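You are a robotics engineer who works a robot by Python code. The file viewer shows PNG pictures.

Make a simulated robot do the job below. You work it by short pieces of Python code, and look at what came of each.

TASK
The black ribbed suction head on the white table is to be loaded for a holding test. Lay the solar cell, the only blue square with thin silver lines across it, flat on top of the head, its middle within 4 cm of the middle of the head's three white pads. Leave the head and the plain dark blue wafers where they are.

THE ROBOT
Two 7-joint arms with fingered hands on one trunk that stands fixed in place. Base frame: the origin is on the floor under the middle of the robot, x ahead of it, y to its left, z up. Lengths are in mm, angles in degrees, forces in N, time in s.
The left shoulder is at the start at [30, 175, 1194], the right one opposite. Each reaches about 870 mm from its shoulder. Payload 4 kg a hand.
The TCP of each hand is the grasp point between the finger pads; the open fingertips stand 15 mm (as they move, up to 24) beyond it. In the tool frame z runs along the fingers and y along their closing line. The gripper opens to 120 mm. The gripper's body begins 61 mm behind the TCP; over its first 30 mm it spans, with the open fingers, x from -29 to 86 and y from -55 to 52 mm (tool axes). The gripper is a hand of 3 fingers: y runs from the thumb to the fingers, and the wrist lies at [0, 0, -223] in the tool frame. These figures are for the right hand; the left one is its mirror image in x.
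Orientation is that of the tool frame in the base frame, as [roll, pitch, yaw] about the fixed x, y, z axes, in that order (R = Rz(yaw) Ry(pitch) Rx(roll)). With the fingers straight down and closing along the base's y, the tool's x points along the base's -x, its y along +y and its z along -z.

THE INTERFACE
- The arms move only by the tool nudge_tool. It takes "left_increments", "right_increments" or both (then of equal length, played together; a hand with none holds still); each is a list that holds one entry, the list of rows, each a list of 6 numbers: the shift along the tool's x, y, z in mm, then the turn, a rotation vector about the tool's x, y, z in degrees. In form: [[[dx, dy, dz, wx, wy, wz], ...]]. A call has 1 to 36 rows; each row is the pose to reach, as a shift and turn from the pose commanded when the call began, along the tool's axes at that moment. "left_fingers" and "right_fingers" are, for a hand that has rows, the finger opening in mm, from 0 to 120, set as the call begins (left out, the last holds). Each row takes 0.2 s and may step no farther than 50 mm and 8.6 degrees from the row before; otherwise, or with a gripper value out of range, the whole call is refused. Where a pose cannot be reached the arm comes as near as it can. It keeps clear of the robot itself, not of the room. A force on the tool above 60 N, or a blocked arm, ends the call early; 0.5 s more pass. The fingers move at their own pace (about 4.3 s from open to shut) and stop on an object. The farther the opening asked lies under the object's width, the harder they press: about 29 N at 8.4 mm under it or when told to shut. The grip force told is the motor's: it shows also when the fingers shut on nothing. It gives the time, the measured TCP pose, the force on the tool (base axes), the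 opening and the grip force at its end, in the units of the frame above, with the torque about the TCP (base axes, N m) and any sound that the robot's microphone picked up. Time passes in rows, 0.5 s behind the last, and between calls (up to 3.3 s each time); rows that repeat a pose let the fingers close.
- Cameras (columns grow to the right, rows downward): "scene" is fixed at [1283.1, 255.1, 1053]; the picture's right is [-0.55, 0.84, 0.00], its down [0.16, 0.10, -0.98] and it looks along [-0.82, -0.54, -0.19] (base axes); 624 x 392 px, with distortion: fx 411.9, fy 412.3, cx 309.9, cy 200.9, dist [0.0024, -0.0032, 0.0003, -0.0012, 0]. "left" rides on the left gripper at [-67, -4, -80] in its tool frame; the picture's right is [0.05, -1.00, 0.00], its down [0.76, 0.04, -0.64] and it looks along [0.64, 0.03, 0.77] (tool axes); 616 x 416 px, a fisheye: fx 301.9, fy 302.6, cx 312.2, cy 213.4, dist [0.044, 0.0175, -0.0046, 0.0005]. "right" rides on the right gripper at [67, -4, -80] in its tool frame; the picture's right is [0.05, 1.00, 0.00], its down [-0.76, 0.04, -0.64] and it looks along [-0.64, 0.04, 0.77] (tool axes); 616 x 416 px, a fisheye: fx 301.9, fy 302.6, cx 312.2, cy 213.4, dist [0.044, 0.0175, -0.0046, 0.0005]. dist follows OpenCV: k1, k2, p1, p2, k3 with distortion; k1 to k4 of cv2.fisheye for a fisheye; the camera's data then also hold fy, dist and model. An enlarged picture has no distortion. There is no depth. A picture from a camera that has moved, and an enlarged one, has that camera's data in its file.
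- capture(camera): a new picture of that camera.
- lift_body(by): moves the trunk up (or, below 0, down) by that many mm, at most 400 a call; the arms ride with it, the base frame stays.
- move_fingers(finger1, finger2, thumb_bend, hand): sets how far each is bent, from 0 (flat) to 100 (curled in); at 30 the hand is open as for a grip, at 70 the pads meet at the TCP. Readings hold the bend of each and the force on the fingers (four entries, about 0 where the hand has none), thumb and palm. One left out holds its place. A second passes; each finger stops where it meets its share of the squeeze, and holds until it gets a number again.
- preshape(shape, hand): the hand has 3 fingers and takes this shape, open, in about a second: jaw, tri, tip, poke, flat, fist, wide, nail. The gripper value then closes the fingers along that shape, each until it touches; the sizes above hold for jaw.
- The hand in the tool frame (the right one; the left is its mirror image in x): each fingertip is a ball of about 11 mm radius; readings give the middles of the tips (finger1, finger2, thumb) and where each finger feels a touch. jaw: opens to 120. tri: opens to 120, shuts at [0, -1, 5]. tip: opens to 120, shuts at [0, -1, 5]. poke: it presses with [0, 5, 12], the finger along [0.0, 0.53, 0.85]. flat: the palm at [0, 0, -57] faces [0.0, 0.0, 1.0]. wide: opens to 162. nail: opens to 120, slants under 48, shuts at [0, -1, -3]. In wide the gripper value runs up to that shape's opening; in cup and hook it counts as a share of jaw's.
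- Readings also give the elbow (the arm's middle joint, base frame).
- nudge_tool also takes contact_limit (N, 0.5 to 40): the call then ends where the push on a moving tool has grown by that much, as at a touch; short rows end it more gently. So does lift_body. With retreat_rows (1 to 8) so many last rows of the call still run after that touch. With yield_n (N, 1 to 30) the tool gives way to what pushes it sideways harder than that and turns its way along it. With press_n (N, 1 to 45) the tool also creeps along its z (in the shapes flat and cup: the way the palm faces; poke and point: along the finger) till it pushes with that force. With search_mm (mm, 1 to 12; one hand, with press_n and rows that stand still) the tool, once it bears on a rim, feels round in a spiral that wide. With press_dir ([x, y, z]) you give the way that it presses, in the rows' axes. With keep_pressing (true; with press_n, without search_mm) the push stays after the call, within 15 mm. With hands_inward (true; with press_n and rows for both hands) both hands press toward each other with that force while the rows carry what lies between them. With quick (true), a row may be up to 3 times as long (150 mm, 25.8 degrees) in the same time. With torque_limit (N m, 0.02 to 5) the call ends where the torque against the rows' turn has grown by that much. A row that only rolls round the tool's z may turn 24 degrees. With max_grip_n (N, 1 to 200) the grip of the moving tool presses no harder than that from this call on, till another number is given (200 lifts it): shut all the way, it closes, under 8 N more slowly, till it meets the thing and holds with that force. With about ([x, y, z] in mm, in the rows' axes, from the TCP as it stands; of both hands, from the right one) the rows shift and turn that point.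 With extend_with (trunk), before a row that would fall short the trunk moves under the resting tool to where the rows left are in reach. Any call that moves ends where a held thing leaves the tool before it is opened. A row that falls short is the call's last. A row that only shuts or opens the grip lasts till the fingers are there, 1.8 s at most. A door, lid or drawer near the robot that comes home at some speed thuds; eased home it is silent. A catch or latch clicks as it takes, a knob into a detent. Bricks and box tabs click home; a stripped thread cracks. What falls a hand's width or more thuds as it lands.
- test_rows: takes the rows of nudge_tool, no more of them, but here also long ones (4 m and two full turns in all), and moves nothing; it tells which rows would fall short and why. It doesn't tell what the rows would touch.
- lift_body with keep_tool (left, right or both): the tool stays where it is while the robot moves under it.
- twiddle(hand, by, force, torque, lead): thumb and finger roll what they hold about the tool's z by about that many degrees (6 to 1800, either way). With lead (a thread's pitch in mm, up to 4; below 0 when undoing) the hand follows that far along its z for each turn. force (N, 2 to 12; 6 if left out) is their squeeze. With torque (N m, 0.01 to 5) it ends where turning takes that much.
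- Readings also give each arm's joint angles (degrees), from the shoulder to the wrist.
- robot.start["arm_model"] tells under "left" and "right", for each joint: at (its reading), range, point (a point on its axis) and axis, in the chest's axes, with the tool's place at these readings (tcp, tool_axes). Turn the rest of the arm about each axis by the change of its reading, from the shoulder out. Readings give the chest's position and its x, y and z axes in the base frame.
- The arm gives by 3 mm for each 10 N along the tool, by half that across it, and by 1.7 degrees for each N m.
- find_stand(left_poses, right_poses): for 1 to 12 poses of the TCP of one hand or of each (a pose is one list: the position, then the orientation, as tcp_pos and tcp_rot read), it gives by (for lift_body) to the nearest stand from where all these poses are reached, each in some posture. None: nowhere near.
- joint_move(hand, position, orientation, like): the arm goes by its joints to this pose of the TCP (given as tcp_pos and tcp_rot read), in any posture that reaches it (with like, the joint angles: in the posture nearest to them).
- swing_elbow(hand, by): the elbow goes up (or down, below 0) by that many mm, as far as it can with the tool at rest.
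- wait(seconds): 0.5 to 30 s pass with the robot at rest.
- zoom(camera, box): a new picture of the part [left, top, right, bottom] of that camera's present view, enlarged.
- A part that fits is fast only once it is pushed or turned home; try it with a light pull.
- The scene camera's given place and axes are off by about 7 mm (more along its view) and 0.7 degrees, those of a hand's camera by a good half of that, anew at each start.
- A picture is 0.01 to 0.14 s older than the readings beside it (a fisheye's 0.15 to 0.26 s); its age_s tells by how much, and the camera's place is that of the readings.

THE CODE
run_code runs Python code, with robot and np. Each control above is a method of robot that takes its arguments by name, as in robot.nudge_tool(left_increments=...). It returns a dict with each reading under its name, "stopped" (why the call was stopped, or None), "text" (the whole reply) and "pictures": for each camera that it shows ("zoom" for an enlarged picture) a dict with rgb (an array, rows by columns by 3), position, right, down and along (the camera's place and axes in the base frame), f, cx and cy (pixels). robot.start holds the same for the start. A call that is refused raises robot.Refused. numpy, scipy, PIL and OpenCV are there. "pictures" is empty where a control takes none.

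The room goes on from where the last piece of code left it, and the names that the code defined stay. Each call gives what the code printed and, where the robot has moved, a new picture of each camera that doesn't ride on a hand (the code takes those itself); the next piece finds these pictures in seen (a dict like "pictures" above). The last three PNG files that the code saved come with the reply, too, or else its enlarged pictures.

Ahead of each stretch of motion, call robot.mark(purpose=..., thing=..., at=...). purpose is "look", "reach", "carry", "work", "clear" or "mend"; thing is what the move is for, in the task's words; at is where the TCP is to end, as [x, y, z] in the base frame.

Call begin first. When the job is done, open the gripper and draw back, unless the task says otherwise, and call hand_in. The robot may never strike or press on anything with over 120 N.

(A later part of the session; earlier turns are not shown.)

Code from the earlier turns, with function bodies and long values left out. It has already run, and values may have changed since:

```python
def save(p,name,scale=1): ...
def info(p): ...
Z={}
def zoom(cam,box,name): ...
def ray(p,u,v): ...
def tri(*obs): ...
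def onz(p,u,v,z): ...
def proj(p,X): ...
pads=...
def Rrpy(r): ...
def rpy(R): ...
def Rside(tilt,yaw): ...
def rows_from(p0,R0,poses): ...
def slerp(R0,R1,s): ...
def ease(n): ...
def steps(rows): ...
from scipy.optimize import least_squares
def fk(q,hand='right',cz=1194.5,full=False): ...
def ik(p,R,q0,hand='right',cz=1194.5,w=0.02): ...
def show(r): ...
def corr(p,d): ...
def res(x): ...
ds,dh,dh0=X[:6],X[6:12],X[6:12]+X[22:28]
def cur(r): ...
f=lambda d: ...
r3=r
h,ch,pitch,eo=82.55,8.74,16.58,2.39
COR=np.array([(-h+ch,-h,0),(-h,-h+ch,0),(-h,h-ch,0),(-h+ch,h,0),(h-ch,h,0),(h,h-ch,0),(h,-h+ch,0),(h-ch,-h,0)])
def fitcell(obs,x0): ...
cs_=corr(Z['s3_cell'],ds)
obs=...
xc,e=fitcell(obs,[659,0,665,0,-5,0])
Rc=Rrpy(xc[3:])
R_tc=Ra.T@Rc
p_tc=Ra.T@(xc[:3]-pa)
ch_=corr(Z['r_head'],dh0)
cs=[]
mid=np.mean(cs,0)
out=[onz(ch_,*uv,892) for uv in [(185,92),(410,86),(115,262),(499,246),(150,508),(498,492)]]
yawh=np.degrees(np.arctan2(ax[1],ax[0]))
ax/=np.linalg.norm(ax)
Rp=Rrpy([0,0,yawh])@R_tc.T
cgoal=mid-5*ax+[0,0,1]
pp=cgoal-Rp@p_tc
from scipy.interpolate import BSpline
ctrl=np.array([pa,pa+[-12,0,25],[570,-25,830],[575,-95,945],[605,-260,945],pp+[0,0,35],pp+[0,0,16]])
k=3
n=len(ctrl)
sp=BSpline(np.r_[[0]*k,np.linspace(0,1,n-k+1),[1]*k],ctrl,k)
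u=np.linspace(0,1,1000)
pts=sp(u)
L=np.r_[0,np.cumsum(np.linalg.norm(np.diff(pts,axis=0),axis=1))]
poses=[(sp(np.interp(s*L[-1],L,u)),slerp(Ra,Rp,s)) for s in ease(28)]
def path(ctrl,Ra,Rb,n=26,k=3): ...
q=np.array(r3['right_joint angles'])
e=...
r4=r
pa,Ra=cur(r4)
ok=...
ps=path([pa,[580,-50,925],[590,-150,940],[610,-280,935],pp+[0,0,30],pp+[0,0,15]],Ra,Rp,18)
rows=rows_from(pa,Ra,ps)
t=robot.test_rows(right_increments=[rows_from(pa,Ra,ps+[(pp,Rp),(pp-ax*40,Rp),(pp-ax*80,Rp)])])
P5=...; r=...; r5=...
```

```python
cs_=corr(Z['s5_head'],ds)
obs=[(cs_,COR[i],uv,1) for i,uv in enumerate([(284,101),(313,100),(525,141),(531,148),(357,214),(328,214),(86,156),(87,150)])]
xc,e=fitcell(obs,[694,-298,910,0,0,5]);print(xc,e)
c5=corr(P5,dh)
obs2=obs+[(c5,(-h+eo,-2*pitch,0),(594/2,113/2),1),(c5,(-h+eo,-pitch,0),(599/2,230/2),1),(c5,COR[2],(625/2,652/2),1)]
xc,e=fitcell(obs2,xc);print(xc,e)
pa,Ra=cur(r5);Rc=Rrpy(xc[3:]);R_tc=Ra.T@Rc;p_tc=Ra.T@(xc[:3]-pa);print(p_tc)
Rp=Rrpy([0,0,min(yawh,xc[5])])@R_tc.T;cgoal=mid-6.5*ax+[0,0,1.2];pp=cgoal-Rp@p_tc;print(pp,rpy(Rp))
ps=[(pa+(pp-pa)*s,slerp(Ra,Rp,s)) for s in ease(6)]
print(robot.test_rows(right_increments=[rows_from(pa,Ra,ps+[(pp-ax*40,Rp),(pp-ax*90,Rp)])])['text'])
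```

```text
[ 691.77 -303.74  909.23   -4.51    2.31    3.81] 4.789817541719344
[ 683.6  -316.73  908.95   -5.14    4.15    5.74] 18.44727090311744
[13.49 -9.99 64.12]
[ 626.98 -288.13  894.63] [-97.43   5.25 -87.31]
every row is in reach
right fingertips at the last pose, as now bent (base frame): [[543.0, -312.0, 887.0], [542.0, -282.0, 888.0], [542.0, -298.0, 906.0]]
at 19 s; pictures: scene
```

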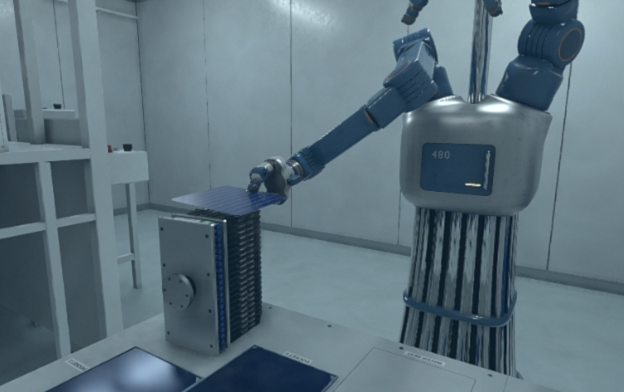

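```python
zoom('scene',[165,175,235,225],'s5_a')
zoom('scene',[220,175,290,225],'s5_b')
zoom('right',[250,0,400,170],'r5_a')
x1,e=fitcell(obs,[694,-298,910,0,0,5])
for n in ['s5_a','s5_b']: print(n,[np.round(proj(corr(Z[n],ds),Rrpy(x1[3:])@c+x1[:3])).tolist() for c in COR])
print([np.round(proj(corr(Z['r5_a'],dh),Rrpy(x1[3:])@[-h+eo,i*pitch,0]+x1[:3])).tolist() for i in range(-3,2)])
```

```text
s5_a (388, 624, 3) {'position': [1283.1, 255.1, 1053.0], 'right': [-0.5459, 0.8379, 0.0], 'down': [0.1576, 0.1026, -0.9822], 'along': [-0.8229, -0.5361, -0.188], 'f': 3204.3, 'cx': 1165.5, 'cy': 201.2, 'age_s': 0.089}
s5_b (388, 624, 3) {'position': [1283.1, 255.1, 1053.0], 'right': [-0.5459, 0.8379, 0.0], 'down': [0.1576, 0.1026, -0.9822], 'along': [-0.8229, -0.5361, -0.188], 'f': 3204.3, 'cx': 738.7, 'cy': 201.2, 'age_s': 0.089}
r5_a (616, 616, 3) {'position': [543.9, -376.3, 932.1], 'right': [-0.1902, -0.0644, -0.9796], 'down': [-0.6749, 0.7333, 0.0829], 'along': [0.713, 0.6768, -0.1828], 'f': 877.1, 'cx': 261.7, 'cy': 742.4, 'age_s': 0.187}
s5_a [[493.0, 83.0], [537.0, 83.0], [975.0, 168.0], [985.0, 180.0], [633.0, 309.0], [576.0, 311.0], [94.0, 198.0], [96.0, 184.0]]
s5_b [[67.0, 83.0], [111.0, 83.0], [548.0, 168.0], [558.0, 180.0], [206.0, 309.0], [150.0, 311.0], [-332.0, 198.0], [-331.0, 184.0]]
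[[232.0, 228.0], [241.0, 443.0], [248.0, 606.0], [254.0, 734.0], [258.0, 837.0]]
at 19 s; pictures: s5_a.png, s5_b.png, r5_a.png
```

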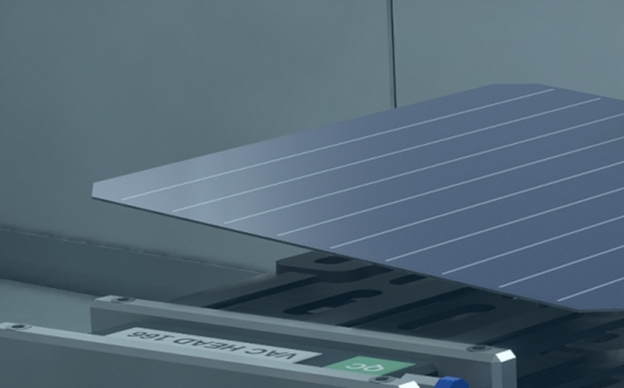

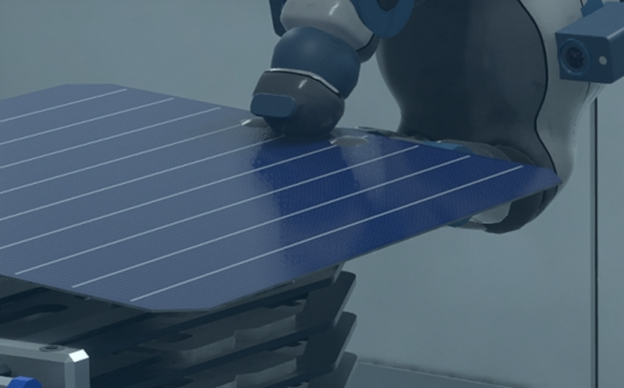

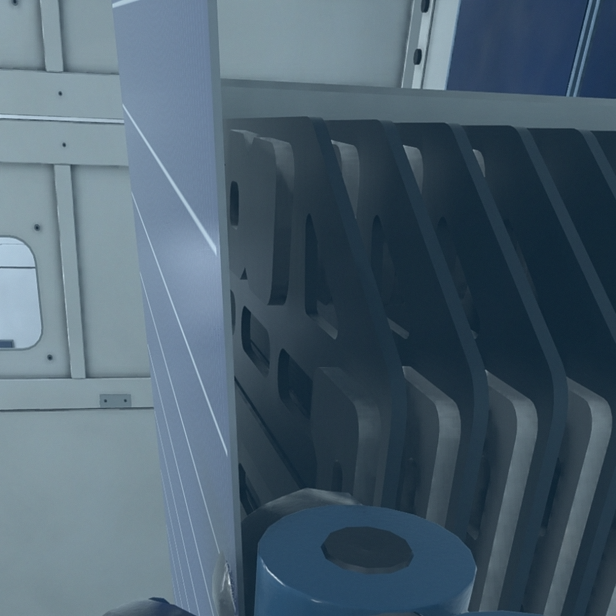

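```python
ca,cb,cr=corr(Z['s5_a'],ds),corr(Z['s5_b'],ds),corr(Z['r5_a'],dh)
obs=[(ca,COR[0],(490,85),1),(ca,COR[1],(538,84),1),(cb,COR[3],(560,183),1),(cb,COR[4],(203,310),1),(cb,COR[5],(153,309),1),(ca,COR[6],(92,196),1),(ca,COR[7],(94,183),1)]
for i,uv in zip([-4,-3,-2,-1,0,1,2,3,4],[(123,199),(172,211),(224,223),(277,235),(331,248),(386,261),(442,274),(500,287),(558,300)]): obs.append((ca,(h-eo,i*pitch,0),uv,1))
for i,uv in zip([-4,-3,-2,2,3,4],[(127,90),(173,98),(220,107),(418,146),(470,156),(522,167)]): obs.append((cb,(-h+eo,i*pitch,0),uv,1))
print(fitcell(obs,x1))
obs2=obs+[(cr,(-h+eo,-3*pitch,0),(216,251),.3),(cr,(-h+eo,-2*pitch,0),(227,455),.3),(c5,COR[2],(625/2,652/2),1)]
xc,e=fitcell(obs2,x1);print(xc,e)
pa,Ra=cur(r5);Rc=Rrpy(xc[3:]);R_tc=Ra.T@Rc;p_tc=Ra.T@(xc[:3]-pa);print(p_tc)
Rp=Rrpy([0,0,min(yawh,xc[5])])@R_tc.T;cgoal=mid-6.5*ax+[0,0,1.2];pp=cgoal-Rp@p_tc;print(pp,rpy(Rp))
print([(pp+Rp@t-mid)@ax for t in np.array(r5['right_fingertips'])])
ps=[(pa+(pp-pa)*s,slerp(Ra,Rp,s)) for s in ease(6)]
print(robot.test_rows(right_increments=[rows_from(pa,Ra,ps+[(pp-ax*40,Rp),(pp-ax*90,Rp)])])['text'])
# head check in the hand camera
for k in ['front','R']: print(k,[np.round(proj(cr,onz(ch_,*uv,893.8))).tolist() for uv in pads[k]])
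```

```text
(array([ 695.14, -300.37,  910.08,   -4.49,    1.95,    3.87]), np.float64(4.1488204175376495))
[ 694.69 -300.87  910.     -4.51    1.98    3.89] 4.039026680262509
[ -1.82 -13.36  75.51]
[ 615.91 -304.01  894.03] [-99.41   4.45 -87.31]
[np.float64(-79.26478323721895), np.float64(-76.68151633942014), np.float64(-79.12826612607405)]
every row is in reach
right fingertips at the last pose, as now bent (base frame): [[532.0, -328.0, 887.0], [531.0, -298.0, 887.0], [531.0, -314.0, 905.0]]
front [[360.0, 426.0], [322.0, 753.0], [290.0, 676.0], [312.0, 366.0]]
R [[277.0, 155.0], [270.0, 318.0], [224.0, 266.0], [226.0, 128.0]]
at 19 s; pictures: scene
```

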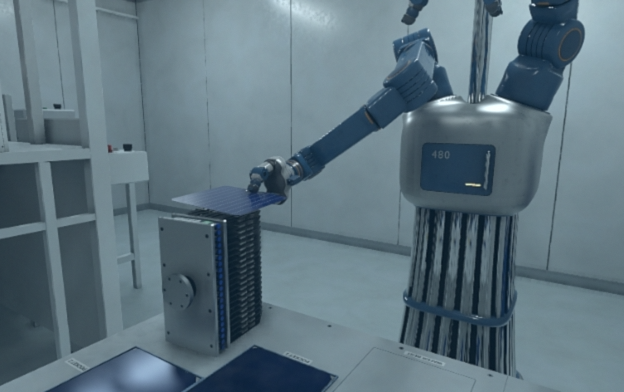

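```python
robot.mark(purpose='carry',thing='solar cell',at=[float(x) for x in pp])
ps=[(pa+(pp-pa)*s,slerp(Ra,Rp,min(1,s*1.15))) for s in ease(6)]
r=robot.nudge_tool(right_increments=[rows_from(pa,Ra,ps)],contact_limit=3);show(r);r6=r
zoom('scene',[150,160,310,260],'s6_head')
zoom('right',[250,0,400,170],'r6_a')
p=robot.capture(camera='right')['pictures']['right'];P6=p;save(p,'right6.png',2)
print([np.round(proj(corr(Z['s6_head'],ds),Rrpy([0,0,3.9])@c+cgoal)).tolist() for c in COR])
```

```text
stopped None
time 20.8
right_tcp_pos [615.3, -304.4, 894.7]
right_tcp_rot [-99.4, 4.7, -87.5]
right_contact_force [0.1, 0.5, 0.2]
right_torque [-0.01, 0.0, 0.0]
right_gripper_width 0.0
right_finger_force 12.1
right_bend [72.0, 66.0, 70.0]
right_finger forces [5.4, 4.5, 0.1, 0.1, 9.8, 0.0]
right_fingertips [[14.4, 6.0, 5.7], [-15.0, 8.3, 7.1], [0.7, -10.7, 2.4]]
right_joint angles [-12.6, 114.9, -70.9, 86.8, -162.0, 80.0, 57.0]
right_elbow [323.9, -93.8, 1135.8]
left_tcp_pos [513.9, 49.0, 1247.6]
chest position [0.5, -0.4, 1265.0]
tips base [[620.5, -318.0, 886.7], [620.3, -288.5, 886.6], [619.5, -305.7, 904.8]]
{'right_touch': [[15.2, -2.2, 5.2], [-15.8, 0.1, 5.9], [0.5, -1.8, 4.1]], "right joints allow a turn about the tool's z of": [110.0, -230.0]}
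s6_head (388, 624, 3) {'position': [1283.1, 255.1, 1053.0], 'right': [-0.5459, 0.8379, 0.0], 'down': [0.1576, 0.1026, -0.9822], 'along': [-0.8229, -0.5361, -0.188], 'f': 1600.8, 'cx': 622.0, 'cy': 158.8, 'age_s': 0.094}
r6_a (616, 616, 3) {'position': [541.6, -376.7, 906.0], 'right': [-0.1636, 0.0195, -0.9864], 'down': [-0.6765, 0.7255, 0.1266], 'along': [0.7181, 0.688, -0.1055], 'f': 877.1, 'cx': 261.7, 'cy': 742.4, 'age_s': 0.192}
[[293.0, 142.0], [315.0, 141.0], [534.0, 165.0], [539.0, 170.0], [364.0, 225.0], [336.0, 227.0], [95.0, 192.0], [95.0, 187.0]]
at 21 s; pictures: scene, s6_head.png, r6_a.png, right6.png
```

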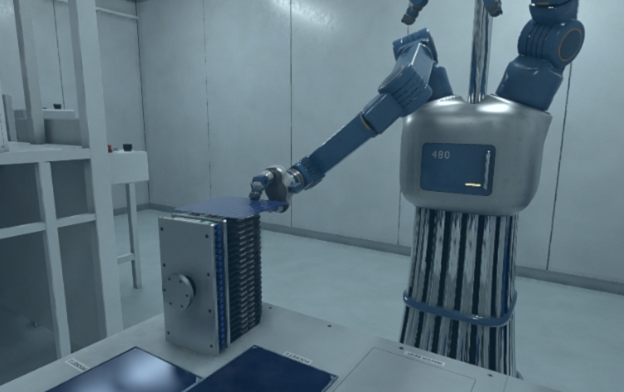

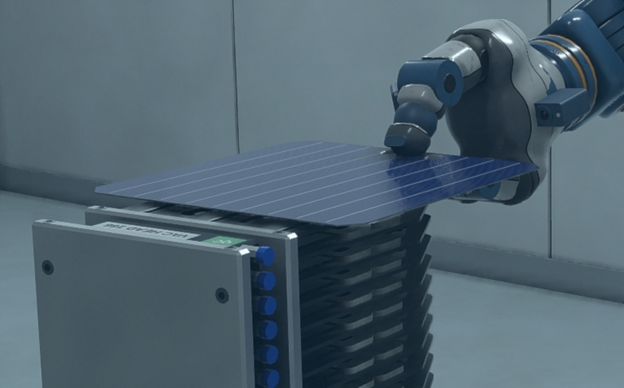

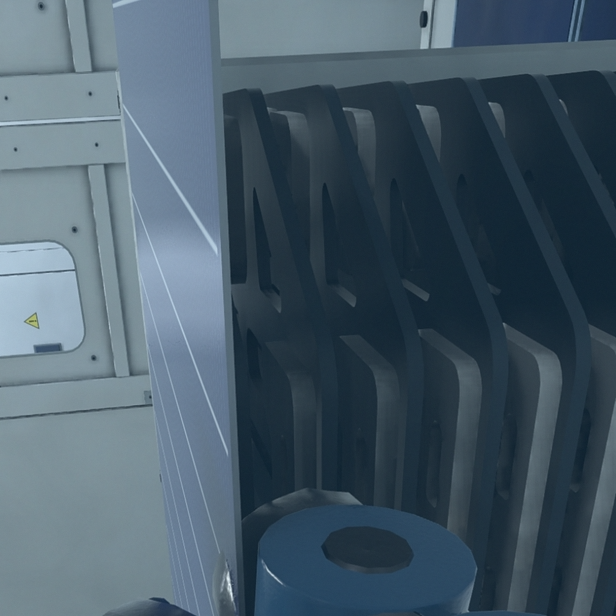

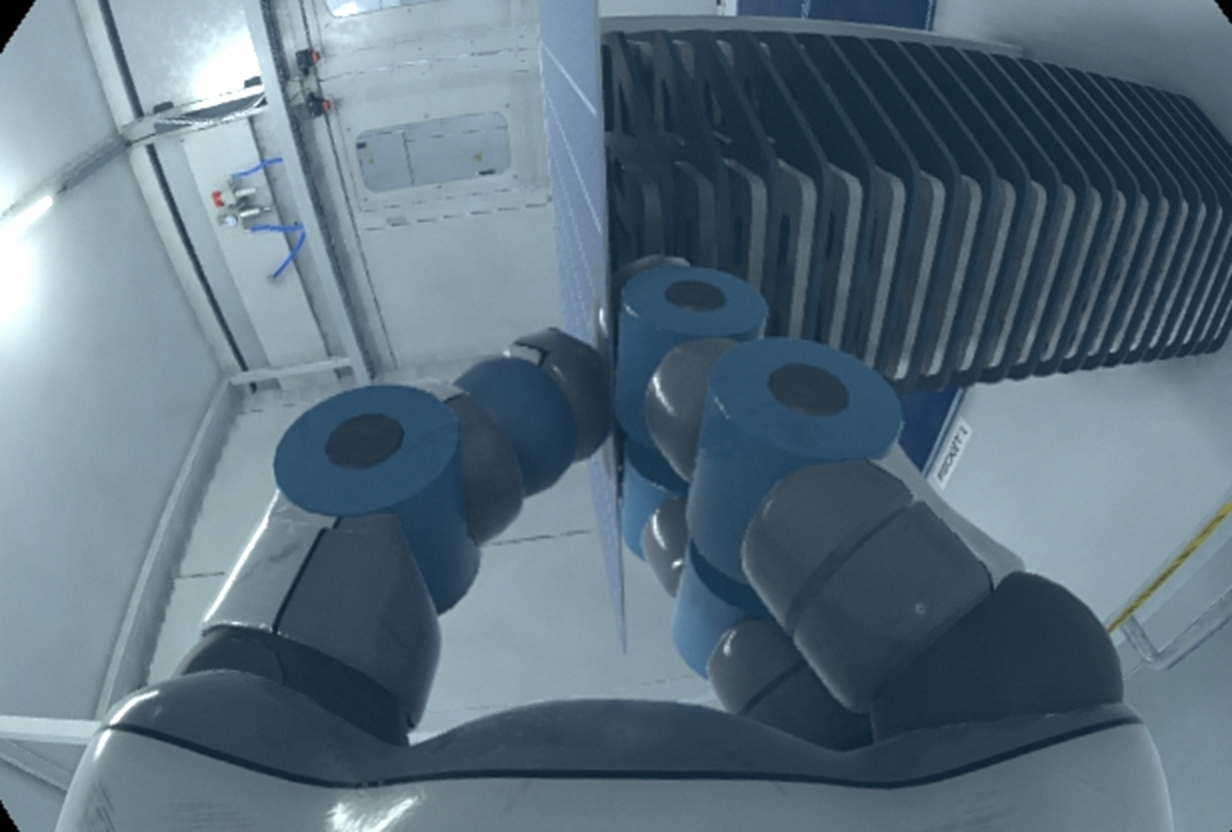

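```python
pa,Ra=cur(r6);pb=pa+[0,0,-1.2];pe=pb-ax*100
ps=[(pb,Ra)]*5+[(pb+(pe-pb)*s,Ra) for s in ease(9)]
rows=rows_from(pa,Ra,ps);t=robot.test_rows(right_increments=[rows]);print(t['text'])
if 'every row is in reach' in t['text']:
    robot.mark(purpose='clear',thing='solar cell',at=[float(x) for x in pe])
    r=robot.nudge_tool(right_increments=[rows],right_fingers=70);show(r);r7=r
    zoom('scene',[150,160,310,260],'s7_head')
    p=robot.capture(camera='right')['pictures']['right'];P7=p;save(p,'right7.png',2)
    p=robot.capture(camera='scene')['pictures']['scene'];S7=p;save(p,'scene7.png',2)
```

```text
every row is in reach
right fingertips at the last pose, as now bent (base frame): [[522.0, -329.0, 885.0], [521.0, -299.0, 886.0], [521.0, -316.0, 904.0]]
stopped None
time 23.9
right_tcp_pos [515.9, -316.2, 893.7]
right_tcp_rot [-99.4, 4.7, -87.5]
right_contact_force [-0.1, -0.9, 0.4]
right_torque [0.01, 0.01, 0.01]
right_gripper_width 70.8
right_finger_force 0.1
right_bend [47.0, 46.0, 47.0]
right_finger forces [0.0, 0.0, 0.0, 0.0, 0.1, 0.0]
right_fingertips [[15.5, 45.9, 4.4], [-14.4, 46.3, 4.5], [-0.5, -47.0, 3.8]]
right_joint angles [-12.4, 115.4, -64.4, 103.4, -160.9, 98.0, 56.2]
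right_elbow [322.2, -92.9, 1126.9]
left_tcp_pos [513.9, 48.9, 1247.6]
chest position [0.6, -0.3, 1264.3]
tips base [[513.3, -328.0, 846.6], [512.0, -298.2, 848.6], [527.5, -318.9, 939.3]]
{"right joints allow a turn about the tool's z of": [120.0, -230.0]}
s7_head (388, 624, 3) {'position': [1283.1, 255.1, 1053.0], 'right': [-0.5459, 0.8379, 0.0], 'down': [0.1576, 0.1026, -0.9822], 'along': [-0.8229, -0.5361, -0.188], 'f': 1600.8, 'cx': 622.0, 'cy': 158.8, 'age_s': 0.102}
at 24 s; pictures: scene, s7_head.png, right7.png, scene7.png
```

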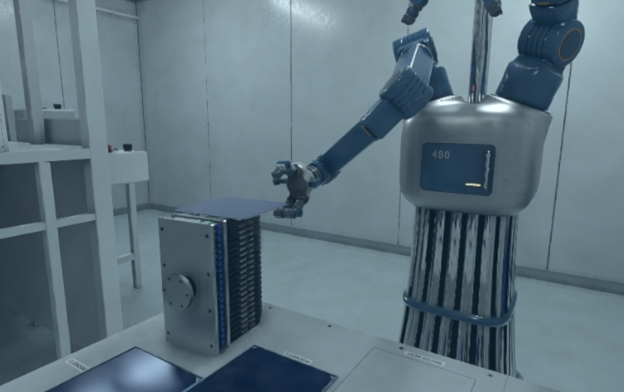

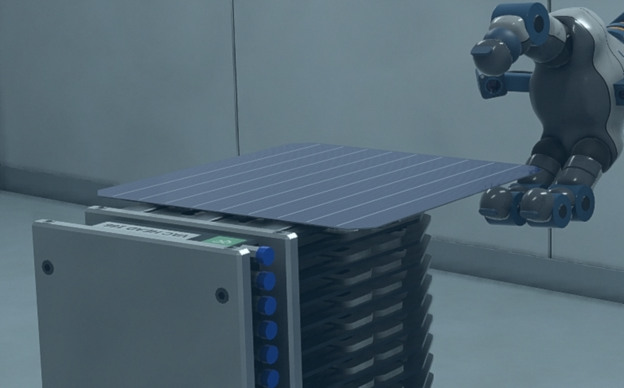

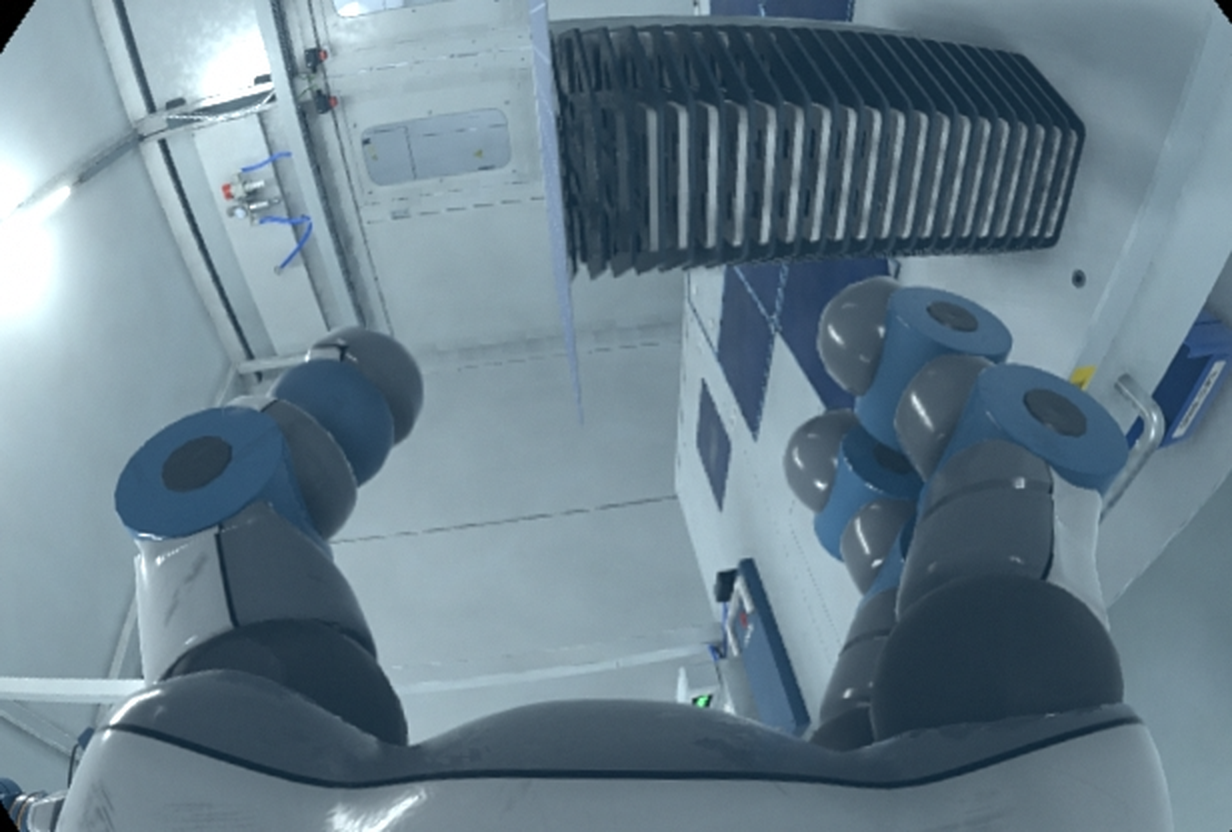

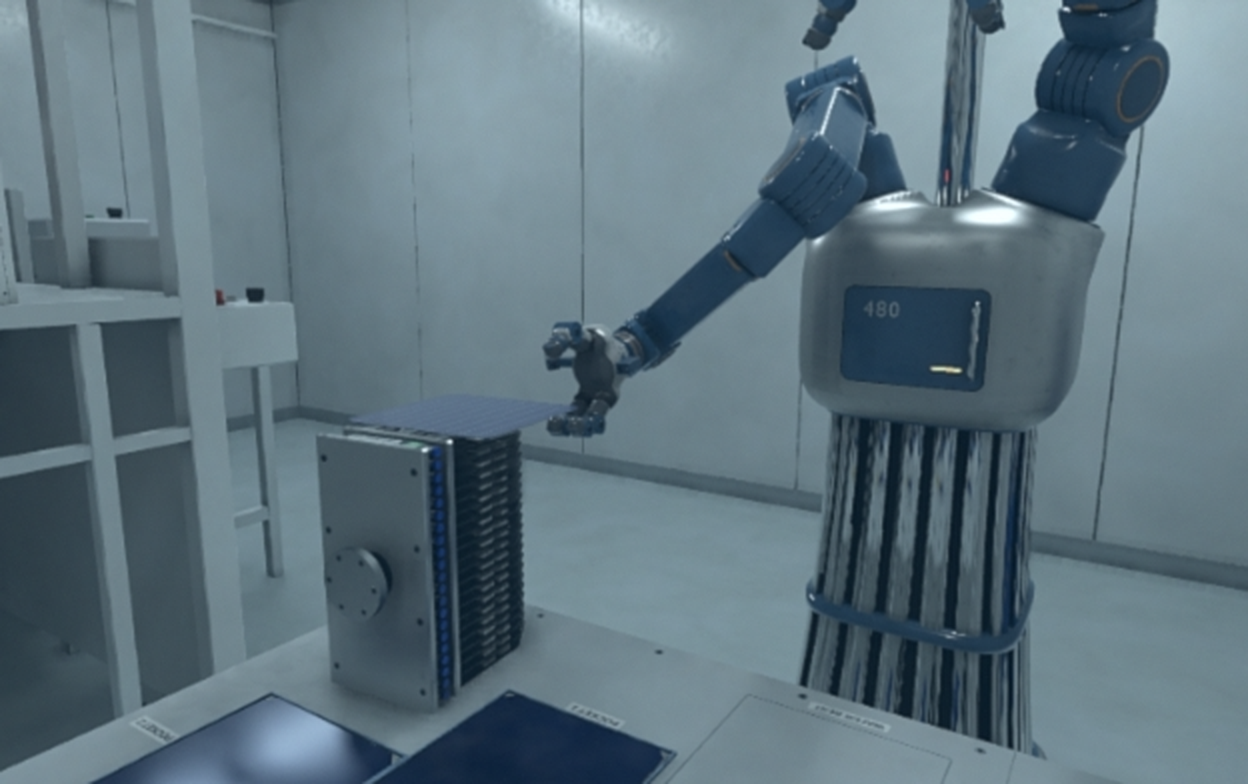

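```python
c7=corr(Z['s7_head'],ds)
obs=[(c7,COR[i],uv,1) for i,uv in enumerate([(293,143),(316,142),(534,166),(540,171),(367,227),(340,228),(98,194),(98,189)])]
obs.append((corr(P7,dh),COR[2],(582/2,428/2),1))
xc,e=fitcell(obs,[692,-298,895,0,0,4]);print(xc,e,'offset',np.linalg.norm((xc[:3]-mid)[:2]))
```

```text
[ 689.9  -299.76  893.76    0.05    0.08    4.23] 1.2423560685300572 offset 9.164594860898504
at 24 s; pictures: none, as the robot has not moved
```

Request:
hand_in()

```text
Handed in.
```

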